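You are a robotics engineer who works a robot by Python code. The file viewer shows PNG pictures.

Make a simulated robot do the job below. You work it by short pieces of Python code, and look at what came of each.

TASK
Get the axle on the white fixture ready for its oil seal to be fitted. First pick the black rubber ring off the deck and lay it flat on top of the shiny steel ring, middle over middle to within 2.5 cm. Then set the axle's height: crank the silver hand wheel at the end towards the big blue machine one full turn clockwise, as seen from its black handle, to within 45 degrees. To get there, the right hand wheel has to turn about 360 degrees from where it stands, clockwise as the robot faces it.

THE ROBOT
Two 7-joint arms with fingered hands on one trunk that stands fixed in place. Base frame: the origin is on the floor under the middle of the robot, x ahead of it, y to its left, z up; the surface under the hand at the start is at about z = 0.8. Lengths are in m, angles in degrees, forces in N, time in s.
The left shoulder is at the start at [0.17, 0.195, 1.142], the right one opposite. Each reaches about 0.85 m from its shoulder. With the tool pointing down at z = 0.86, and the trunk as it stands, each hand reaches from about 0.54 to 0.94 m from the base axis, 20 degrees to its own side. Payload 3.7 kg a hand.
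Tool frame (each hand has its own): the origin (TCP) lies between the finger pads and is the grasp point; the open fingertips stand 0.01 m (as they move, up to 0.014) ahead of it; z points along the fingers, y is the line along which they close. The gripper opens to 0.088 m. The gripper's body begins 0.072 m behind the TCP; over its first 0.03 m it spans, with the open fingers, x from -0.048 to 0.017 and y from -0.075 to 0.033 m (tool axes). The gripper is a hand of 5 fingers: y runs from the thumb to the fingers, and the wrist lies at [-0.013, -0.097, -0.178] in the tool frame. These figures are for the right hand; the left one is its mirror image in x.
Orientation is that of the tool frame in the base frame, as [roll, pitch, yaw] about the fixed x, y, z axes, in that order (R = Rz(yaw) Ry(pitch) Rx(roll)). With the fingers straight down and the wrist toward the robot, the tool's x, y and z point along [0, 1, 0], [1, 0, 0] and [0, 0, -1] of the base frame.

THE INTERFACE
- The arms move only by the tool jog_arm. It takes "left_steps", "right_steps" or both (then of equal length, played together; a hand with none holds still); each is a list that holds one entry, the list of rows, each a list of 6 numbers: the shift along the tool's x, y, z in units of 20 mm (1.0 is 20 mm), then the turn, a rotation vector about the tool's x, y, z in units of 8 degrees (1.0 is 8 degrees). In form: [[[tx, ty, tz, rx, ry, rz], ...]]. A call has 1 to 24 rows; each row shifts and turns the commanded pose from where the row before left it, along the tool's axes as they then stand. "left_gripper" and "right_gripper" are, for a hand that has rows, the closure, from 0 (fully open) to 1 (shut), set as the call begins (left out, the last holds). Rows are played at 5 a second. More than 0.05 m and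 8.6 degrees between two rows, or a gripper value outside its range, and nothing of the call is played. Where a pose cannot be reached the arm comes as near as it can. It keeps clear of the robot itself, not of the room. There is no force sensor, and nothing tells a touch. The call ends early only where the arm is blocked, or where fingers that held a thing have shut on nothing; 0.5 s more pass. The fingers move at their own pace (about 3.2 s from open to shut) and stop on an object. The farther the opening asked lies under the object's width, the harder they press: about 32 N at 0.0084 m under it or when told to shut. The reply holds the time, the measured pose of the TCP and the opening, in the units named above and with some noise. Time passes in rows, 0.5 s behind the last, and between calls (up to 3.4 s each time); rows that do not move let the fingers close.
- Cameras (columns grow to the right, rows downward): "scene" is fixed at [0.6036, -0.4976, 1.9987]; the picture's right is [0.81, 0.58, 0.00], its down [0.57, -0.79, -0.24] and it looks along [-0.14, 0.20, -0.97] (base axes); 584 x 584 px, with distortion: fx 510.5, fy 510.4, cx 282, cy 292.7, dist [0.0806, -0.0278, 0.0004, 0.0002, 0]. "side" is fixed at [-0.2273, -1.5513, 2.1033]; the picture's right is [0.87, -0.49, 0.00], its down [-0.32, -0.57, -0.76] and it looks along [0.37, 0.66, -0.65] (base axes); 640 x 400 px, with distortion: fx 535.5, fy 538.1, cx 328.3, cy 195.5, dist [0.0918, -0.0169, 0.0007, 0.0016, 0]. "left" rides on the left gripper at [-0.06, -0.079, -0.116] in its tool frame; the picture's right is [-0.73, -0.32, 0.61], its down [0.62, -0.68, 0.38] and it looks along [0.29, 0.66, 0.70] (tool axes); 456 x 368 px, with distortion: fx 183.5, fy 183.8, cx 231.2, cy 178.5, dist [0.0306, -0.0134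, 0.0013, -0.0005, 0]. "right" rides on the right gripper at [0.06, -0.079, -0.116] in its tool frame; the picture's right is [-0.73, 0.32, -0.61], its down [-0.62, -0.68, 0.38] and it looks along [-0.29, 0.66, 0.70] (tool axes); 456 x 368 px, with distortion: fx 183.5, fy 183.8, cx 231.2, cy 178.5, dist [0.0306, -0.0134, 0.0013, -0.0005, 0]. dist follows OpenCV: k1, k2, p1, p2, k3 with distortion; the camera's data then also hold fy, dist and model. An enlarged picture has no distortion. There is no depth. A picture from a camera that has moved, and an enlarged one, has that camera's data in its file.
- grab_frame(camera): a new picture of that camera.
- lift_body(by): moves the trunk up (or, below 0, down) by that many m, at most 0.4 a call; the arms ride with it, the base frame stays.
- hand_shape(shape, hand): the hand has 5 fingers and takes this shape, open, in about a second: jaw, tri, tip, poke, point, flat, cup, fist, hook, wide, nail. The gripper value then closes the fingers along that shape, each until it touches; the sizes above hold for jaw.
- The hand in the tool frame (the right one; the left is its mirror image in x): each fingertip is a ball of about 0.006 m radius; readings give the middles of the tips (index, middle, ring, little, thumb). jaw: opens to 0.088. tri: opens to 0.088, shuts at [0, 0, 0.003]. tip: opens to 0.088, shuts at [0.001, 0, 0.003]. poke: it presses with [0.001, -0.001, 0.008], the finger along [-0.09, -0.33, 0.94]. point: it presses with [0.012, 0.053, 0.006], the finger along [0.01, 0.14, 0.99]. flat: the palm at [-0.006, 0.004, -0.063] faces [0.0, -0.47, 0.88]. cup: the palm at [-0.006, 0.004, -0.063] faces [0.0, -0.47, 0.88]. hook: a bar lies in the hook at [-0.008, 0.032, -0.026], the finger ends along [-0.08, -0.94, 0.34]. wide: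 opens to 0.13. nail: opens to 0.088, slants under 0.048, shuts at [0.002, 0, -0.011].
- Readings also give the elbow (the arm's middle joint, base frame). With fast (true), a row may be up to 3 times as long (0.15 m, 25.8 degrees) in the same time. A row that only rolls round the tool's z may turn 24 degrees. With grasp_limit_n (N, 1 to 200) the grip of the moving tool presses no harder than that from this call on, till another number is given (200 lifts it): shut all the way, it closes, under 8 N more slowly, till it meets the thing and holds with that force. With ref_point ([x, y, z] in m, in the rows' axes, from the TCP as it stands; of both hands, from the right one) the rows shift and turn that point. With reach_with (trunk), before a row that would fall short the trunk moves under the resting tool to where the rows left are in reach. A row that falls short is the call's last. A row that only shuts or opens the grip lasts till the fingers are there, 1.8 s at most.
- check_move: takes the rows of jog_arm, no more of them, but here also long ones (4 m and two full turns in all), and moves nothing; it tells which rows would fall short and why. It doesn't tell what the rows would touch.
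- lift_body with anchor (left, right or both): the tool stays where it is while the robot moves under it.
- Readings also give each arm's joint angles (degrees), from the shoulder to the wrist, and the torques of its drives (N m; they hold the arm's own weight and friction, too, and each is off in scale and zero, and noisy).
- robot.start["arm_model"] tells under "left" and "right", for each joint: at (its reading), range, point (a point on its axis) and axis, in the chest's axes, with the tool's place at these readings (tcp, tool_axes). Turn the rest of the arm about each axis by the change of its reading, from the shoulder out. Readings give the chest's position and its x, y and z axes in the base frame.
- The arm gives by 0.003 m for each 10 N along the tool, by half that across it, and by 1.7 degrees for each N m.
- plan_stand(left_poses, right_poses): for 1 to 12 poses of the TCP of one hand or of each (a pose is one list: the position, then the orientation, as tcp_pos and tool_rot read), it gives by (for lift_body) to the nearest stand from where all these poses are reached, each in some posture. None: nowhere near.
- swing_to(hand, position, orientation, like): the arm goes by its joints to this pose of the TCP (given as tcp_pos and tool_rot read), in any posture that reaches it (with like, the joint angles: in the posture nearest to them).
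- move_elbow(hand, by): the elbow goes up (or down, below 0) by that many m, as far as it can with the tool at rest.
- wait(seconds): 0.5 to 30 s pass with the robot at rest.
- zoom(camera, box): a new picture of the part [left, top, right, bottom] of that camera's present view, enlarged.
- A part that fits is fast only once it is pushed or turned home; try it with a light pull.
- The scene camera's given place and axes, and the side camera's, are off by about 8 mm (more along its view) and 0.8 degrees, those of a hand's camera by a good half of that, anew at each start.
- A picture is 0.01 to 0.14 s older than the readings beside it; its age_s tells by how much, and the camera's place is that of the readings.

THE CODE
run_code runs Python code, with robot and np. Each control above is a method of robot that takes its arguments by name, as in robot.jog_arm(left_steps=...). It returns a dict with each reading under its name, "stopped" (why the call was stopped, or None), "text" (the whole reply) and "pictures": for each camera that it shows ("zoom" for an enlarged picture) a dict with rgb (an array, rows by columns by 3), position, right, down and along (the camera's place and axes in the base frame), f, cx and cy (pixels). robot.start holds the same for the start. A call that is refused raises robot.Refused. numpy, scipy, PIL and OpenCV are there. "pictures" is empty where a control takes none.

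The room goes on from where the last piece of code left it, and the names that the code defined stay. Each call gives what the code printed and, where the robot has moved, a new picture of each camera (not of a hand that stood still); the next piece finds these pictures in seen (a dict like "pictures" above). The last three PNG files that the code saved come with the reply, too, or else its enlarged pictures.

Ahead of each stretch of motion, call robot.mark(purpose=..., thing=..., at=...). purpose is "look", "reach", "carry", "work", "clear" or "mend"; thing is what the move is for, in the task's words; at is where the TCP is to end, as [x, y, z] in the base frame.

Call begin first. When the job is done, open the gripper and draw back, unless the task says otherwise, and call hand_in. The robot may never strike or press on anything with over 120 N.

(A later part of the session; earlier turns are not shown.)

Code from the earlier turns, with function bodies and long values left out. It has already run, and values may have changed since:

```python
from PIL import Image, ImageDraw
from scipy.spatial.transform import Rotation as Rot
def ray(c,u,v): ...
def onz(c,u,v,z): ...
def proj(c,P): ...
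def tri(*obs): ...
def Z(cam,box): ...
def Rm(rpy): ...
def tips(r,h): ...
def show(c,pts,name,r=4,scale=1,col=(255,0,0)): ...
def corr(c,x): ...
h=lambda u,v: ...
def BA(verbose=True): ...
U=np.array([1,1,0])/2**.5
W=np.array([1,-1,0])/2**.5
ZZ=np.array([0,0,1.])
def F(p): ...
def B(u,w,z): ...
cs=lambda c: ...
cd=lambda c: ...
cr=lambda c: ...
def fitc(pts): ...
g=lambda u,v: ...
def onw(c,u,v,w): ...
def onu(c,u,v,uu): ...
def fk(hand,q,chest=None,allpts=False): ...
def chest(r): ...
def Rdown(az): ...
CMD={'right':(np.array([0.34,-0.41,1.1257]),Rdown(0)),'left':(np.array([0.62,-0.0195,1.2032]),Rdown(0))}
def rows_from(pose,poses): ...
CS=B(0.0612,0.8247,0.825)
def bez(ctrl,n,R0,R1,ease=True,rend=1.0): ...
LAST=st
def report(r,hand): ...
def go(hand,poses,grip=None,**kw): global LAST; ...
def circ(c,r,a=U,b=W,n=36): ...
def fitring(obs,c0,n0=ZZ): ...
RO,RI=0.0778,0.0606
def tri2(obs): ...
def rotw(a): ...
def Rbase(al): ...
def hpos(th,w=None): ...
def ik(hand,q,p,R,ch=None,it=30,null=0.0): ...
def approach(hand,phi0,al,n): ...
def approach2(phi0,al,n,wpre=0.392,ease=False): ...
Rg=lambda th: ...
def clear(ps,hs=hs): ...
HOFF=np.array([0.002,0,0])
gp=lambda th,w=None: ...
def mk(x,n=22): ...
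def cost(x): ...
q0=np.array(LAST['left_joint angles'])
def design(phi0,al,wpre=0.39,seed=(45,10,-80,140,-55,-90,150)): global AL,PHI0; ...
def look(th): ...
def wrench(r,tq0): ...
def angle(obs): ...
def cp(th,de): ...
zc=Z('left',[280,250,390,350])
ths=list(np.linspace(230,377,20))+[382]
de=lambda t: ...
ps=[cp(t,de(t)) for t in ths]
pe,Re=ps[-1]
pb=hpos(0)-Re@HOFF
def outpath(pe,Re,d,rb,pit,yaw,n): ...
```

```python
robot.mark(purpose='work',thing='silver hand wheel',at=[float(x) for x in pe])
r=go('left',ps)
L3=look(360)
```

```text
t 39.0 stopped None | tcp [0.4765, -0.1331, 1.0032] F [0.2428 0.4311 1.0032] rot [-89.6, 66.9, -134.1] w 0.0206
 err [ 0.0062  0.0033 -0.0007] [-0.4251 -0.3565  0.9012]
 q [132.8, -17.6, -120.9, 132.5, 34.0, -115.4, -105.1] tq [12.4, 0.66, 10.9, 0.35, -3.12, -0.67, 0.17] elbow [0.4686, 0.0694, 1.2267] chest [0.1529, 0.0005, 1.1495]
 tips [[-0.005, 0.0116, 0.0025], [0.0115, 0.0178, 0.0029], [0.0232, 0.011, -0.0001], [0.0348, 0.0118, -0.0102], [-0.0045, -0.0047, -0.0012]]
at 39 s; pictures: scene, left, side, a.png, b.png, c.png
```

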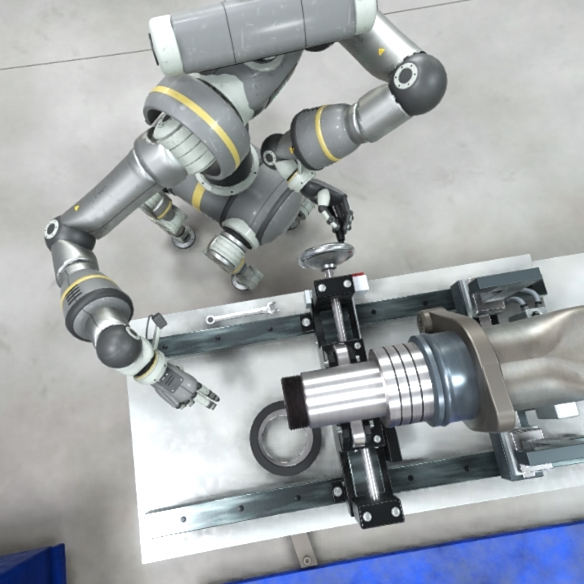

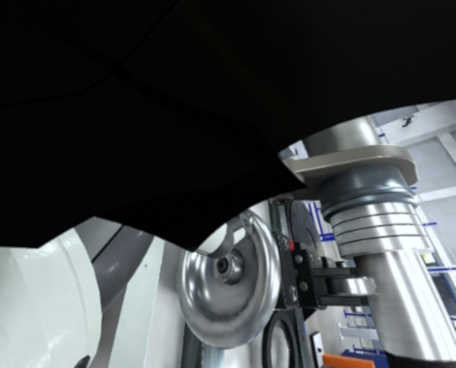

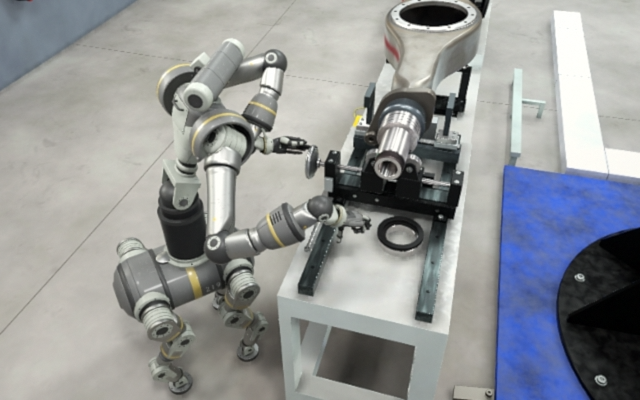

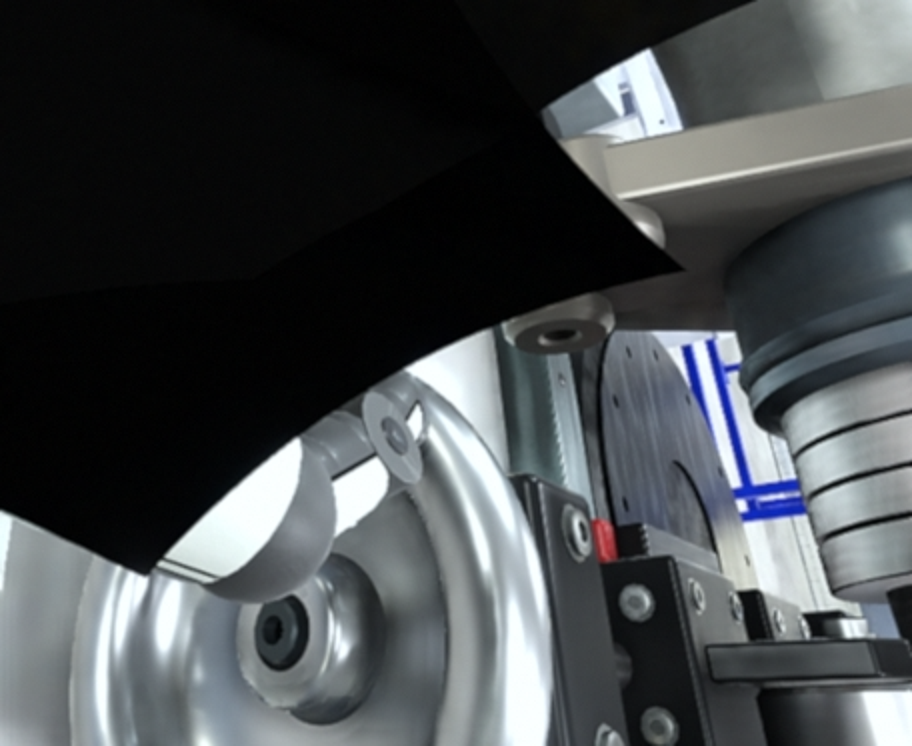

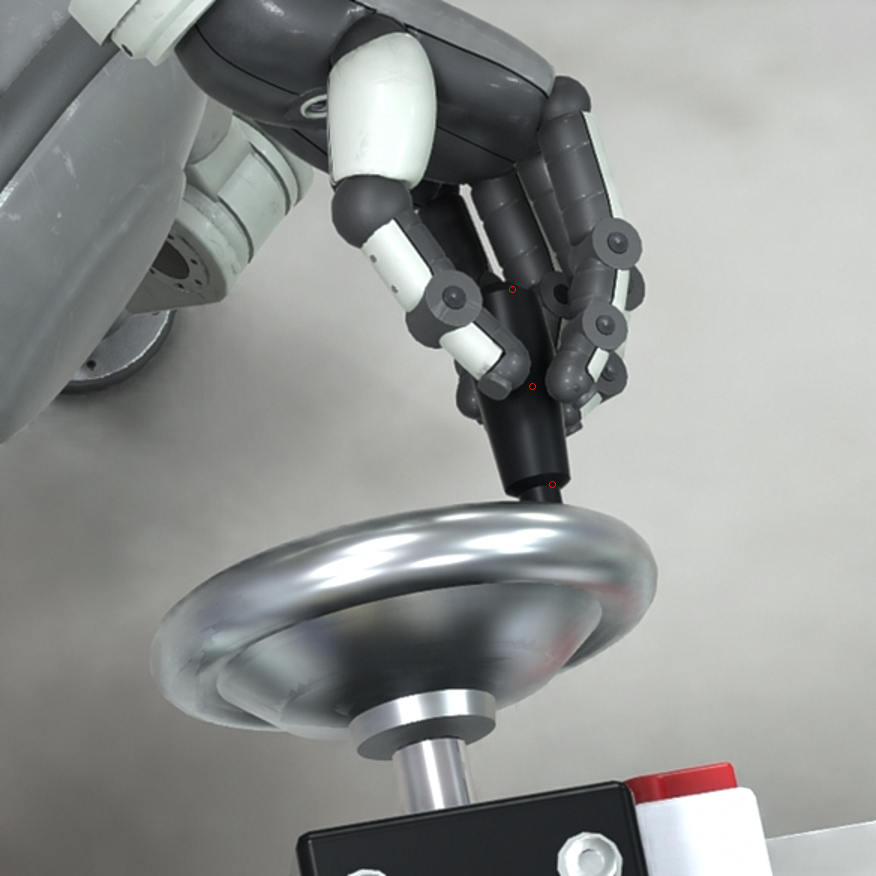

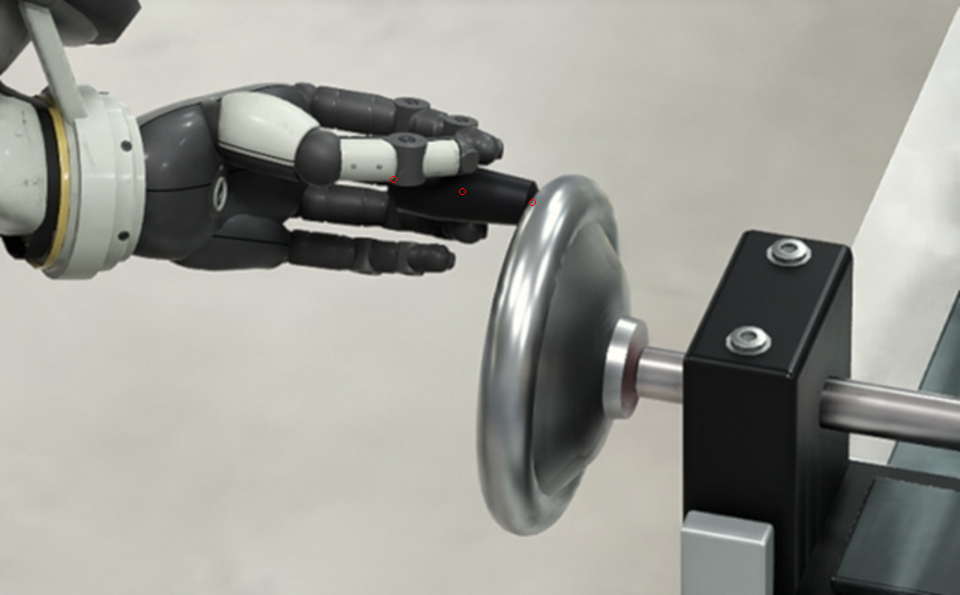

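```python
hs2=angle([(cs(L3[1]),g(537,479)),(cd(L3[2]),g(510,199))])
CH=chest(LAST);qe=np.array(LAST['left_joint angles'])
def camdist(q):
    t,Rt,pts,axs=fk('left',q,None,True);c=t+Rt@np.array([-0.06,-0.079,-0.116])-pts[5];return np.linalg.norm(c-(c@axs[4])*axs[4])
print(camdist(qe),camdist(q0))
for d,rb,pit,yaw in [((0.10,-0.04,0.08),-30,30,0),((0.10,-0.03,0.10),-20,40,0),((0.10,-0.03,0.11),0,45,0),((0.12,-0.02,0.12),-10,45,-10)]:
    op=outpath(pe,Re,d,rb,pit,yaw,10);q=qe;o=[]
    for p,R in op: q,e=ik('left',q,p,R,it=12,null=0.02);o.append((round(q[5]),round(camdist(q)*1000)))
    print(d,rb,pit,yaw,F(op[-1][1][:,2]),np.array(clear(op,hs2)),q.round(),o,robot.check_move(left_steps=[rows_from(CMD['left'],op)])['text'].split('\n')[0])
```

```text
handle [0.2446 0.9924] r 0.0503 psi 40.0 turned 4.5
0.048885493319873824 0.09275771956418719
(0.1, -0.04, 0.08) -30 30 0 [-0.     0.866 -0.5  ] [0.0229 0.0136 0.2749] [ 141.   22.  -93.  135.   80.  -87. -136.] [(-114, 51), (-111, 54), (-108, 58), (-104, 65), (-99, 72), (-95, 79), (-91, 84), (-89, 88), (-88, 91), (-87, 92)] every row is in reach
(0.1, -0.03, 0.1) -20 40 0 [-0.      0.766  -0.6428] [0.0229 0.0138 0.2832] [ 145.   18.  -92.  127.   88.  -92. -151.] [(-114, 51), (-111, 56), (-107, 62), (-103, 71), (-98, 79), (-95, 86), (-92, 90), (-92, 93), (-92, 95), (-92, 95)] every row is in reach
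(0.1, -0.03, 0.11) 0 45 0 [ 0.      0.7071 -0.7071] [0.0231 0.014  0.2798] [ 152.   16.  -97.  129.   85.  -92. -166.] [(-114, 52), (-111, 58), (-107, 66), (-102, 75), (-97, 84), (-94, 91), (-92, 95), (-91, 96), (-91, 97), (-92, 97)] every row is in reach
(0.12, -0.02, 0.12) -10 45 -10 [-0.1228  0.6964 -0.7071] [0.0237 0.0143 0.275 ] [ 151.   22.  -97.  125.   87.  -85. -176.] [(-113, 52), (-110, 59), (-104, 68), (-98, 79), (-92, 89), (-87, 95), (-84, 97), (-83, 96), (-84, 95), (-85, 94)] left hand would fall short: row 10 (row 10: joint 7 at its end (1 is at the shoulder); short by 0.009 m and 2.0 degrees; another posture of the arm reaches the last pose; with reach_with the robot looks for a place from which the rows are in reach)
at 39 s; pictures: scene, side
```

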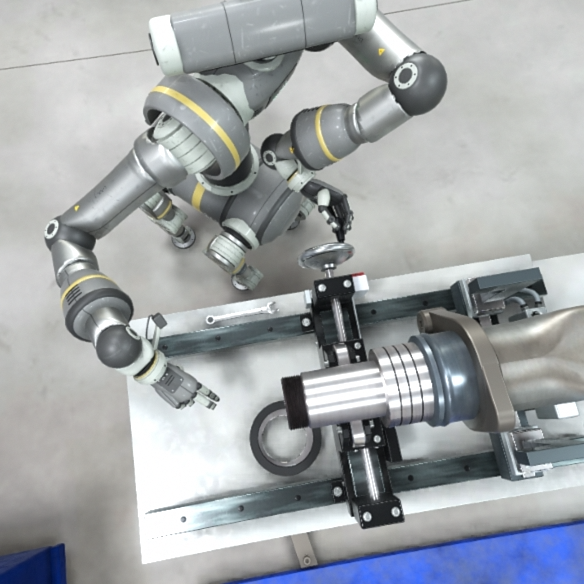

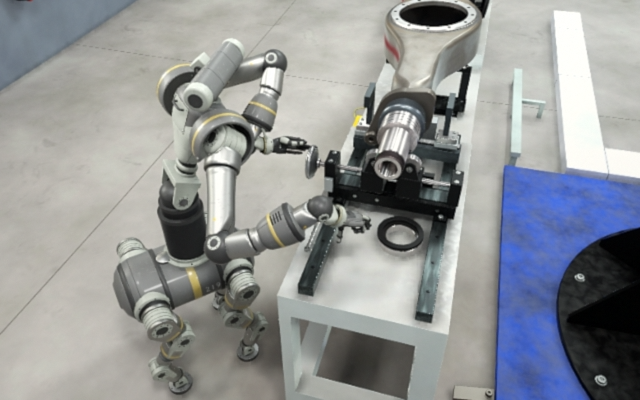

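```python
op=outpath(pe,Re,(0.10,-0.03,0.10),-20,40,0,10)
robot.mark(purpose='clear',thing='silver hand wheel',at=[float(x) for x in op[-1][0]])
r=go('left',[(pe,Re)],grip=0.3)
if r['left_grip_width']>0.05:
    r=go('left',op,grip=0.0)
a=Z('scene',[280,185,380,285]);show(cs(a),None,'a.png',scale=1.5)
b=Z('side',[260,128,350,185]);show(cd(b),None,'b.png',scale=1.5)
c1=Z('scene',[230,385,335,490]);c2=Z('side',[355,200,445,265])
show(cs(c1),np.r_[circ(CS+ZZ*0.0145,RO),circ(CS,0.0495)],'t1.png',r=2);show(cd(c2),np.r_[circ(CS+ZZ*0.0145,RO)],'t2.png',r=2)
i1,i2=Image.open('t1.png'),Image.open('t2.png');im=Image.new('RGB',(i1.width+i2.width,i1.height));im.paste(i1,(0,0));im.paste(i2,(i1.width,0))
import os;os.remove('t1.png');os.remove('t2.png');im.save('c.png')
```

```text
t 40.9 stopped None | tcp [0.4693, -0.1365, 1.0046] F [0.2353 0.4284 1.0046] rot [-89.9, 66.1, -134.8] w 0.0594
 err [-0.001  -0.0001  0.0007] [-0.0828 -0.0811  0.1001]
 q [132.7, -17.7, -120.1, 132.7, 34.2, -115.1, -105.1] tq [11.33, 4.63, 4.53, -1.04, -0.42, -0.62, 0.06] elbow [0.4645, 0.0706, 1.2254] chest [0.1519, -0.0006, 1.1492]
 tips [[-0.0052, 0.037, 0.0036], [0.0091, 0.0376, 0.003], [0.0236, 0.0376, -0.001], [0.035, 0.0387, -0.0108], [0.0001, -0.0369, 0.001]]
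t 43.4 stopped None | tcp [0.5181, -0.0424, 1.1051] F [0.3364 0.3963 1.1051] rot [-140.1, 33.7, -168.6] w 0.0849
 err [-0.0017  0.002   0.0012] [ 0.253  -0.2268  0.1358]
 q [140.1, 18.6, -87.9, 127.5, 85.4, -97.3, -151.8] tq [13.24, 3.04, 5.85, -3.11, -0.43, -0.28, -0.01] elbow [0.4597, 0.2729, 1.2865] chest [0.1516, -0.0005, 1.1493]
 tips [[-0.0045, 0.0477, 0.0026], [0.0104, 0.0498, 0.0031], [0.0247, 0.0507, 0.0011], [0.0357, 0.0485, -0.016], [0.0001, -0.0498, 0.0009]]
at 43 s; pictures: scene, left, side, a.png, b.png, c.png
```

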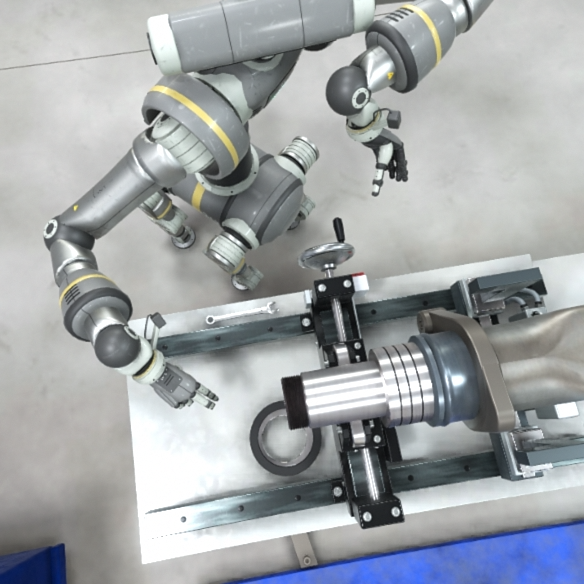

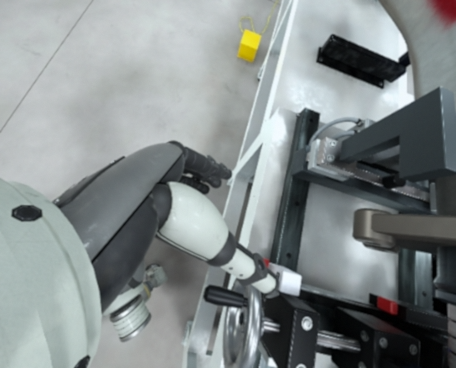

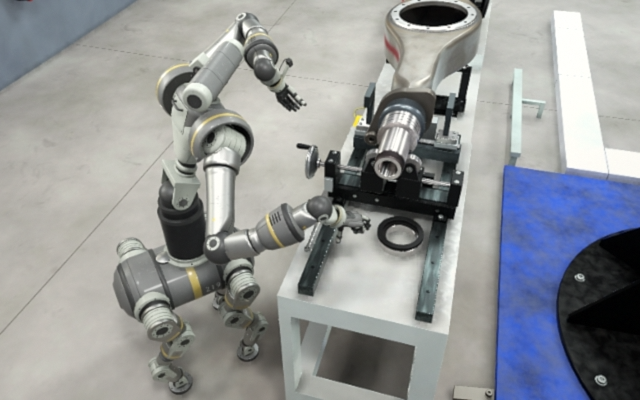

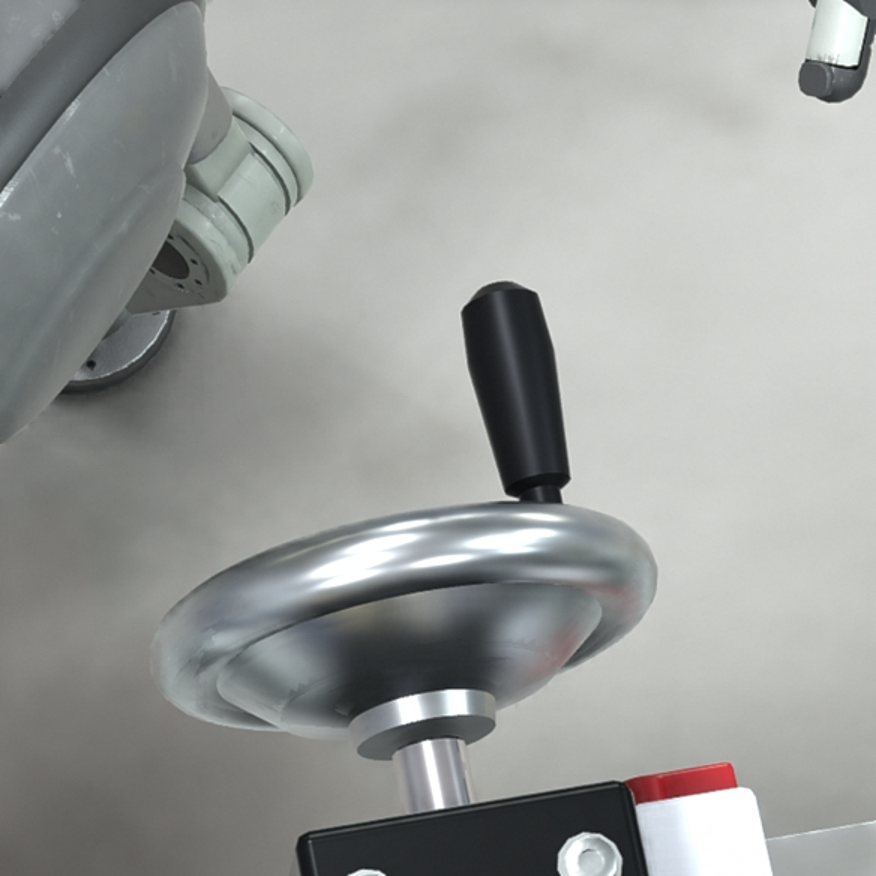

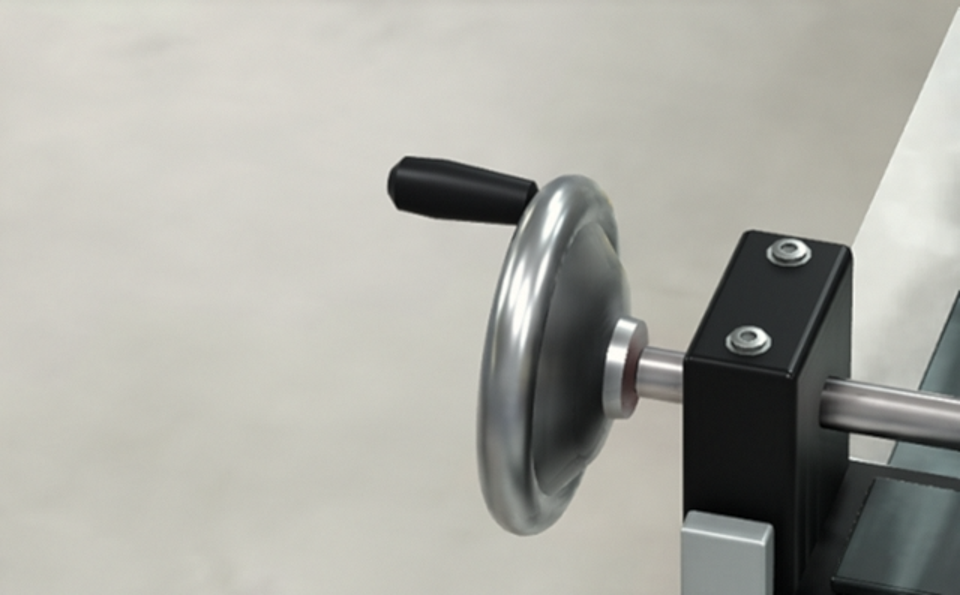

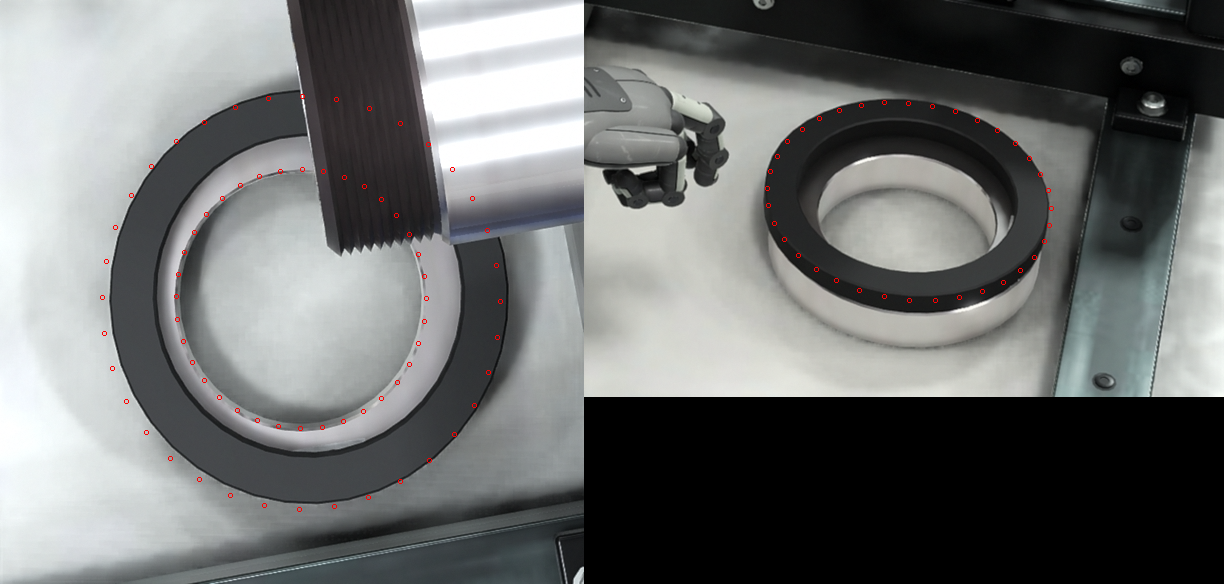

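Request:
hand_in()

```text
Handed in.
```

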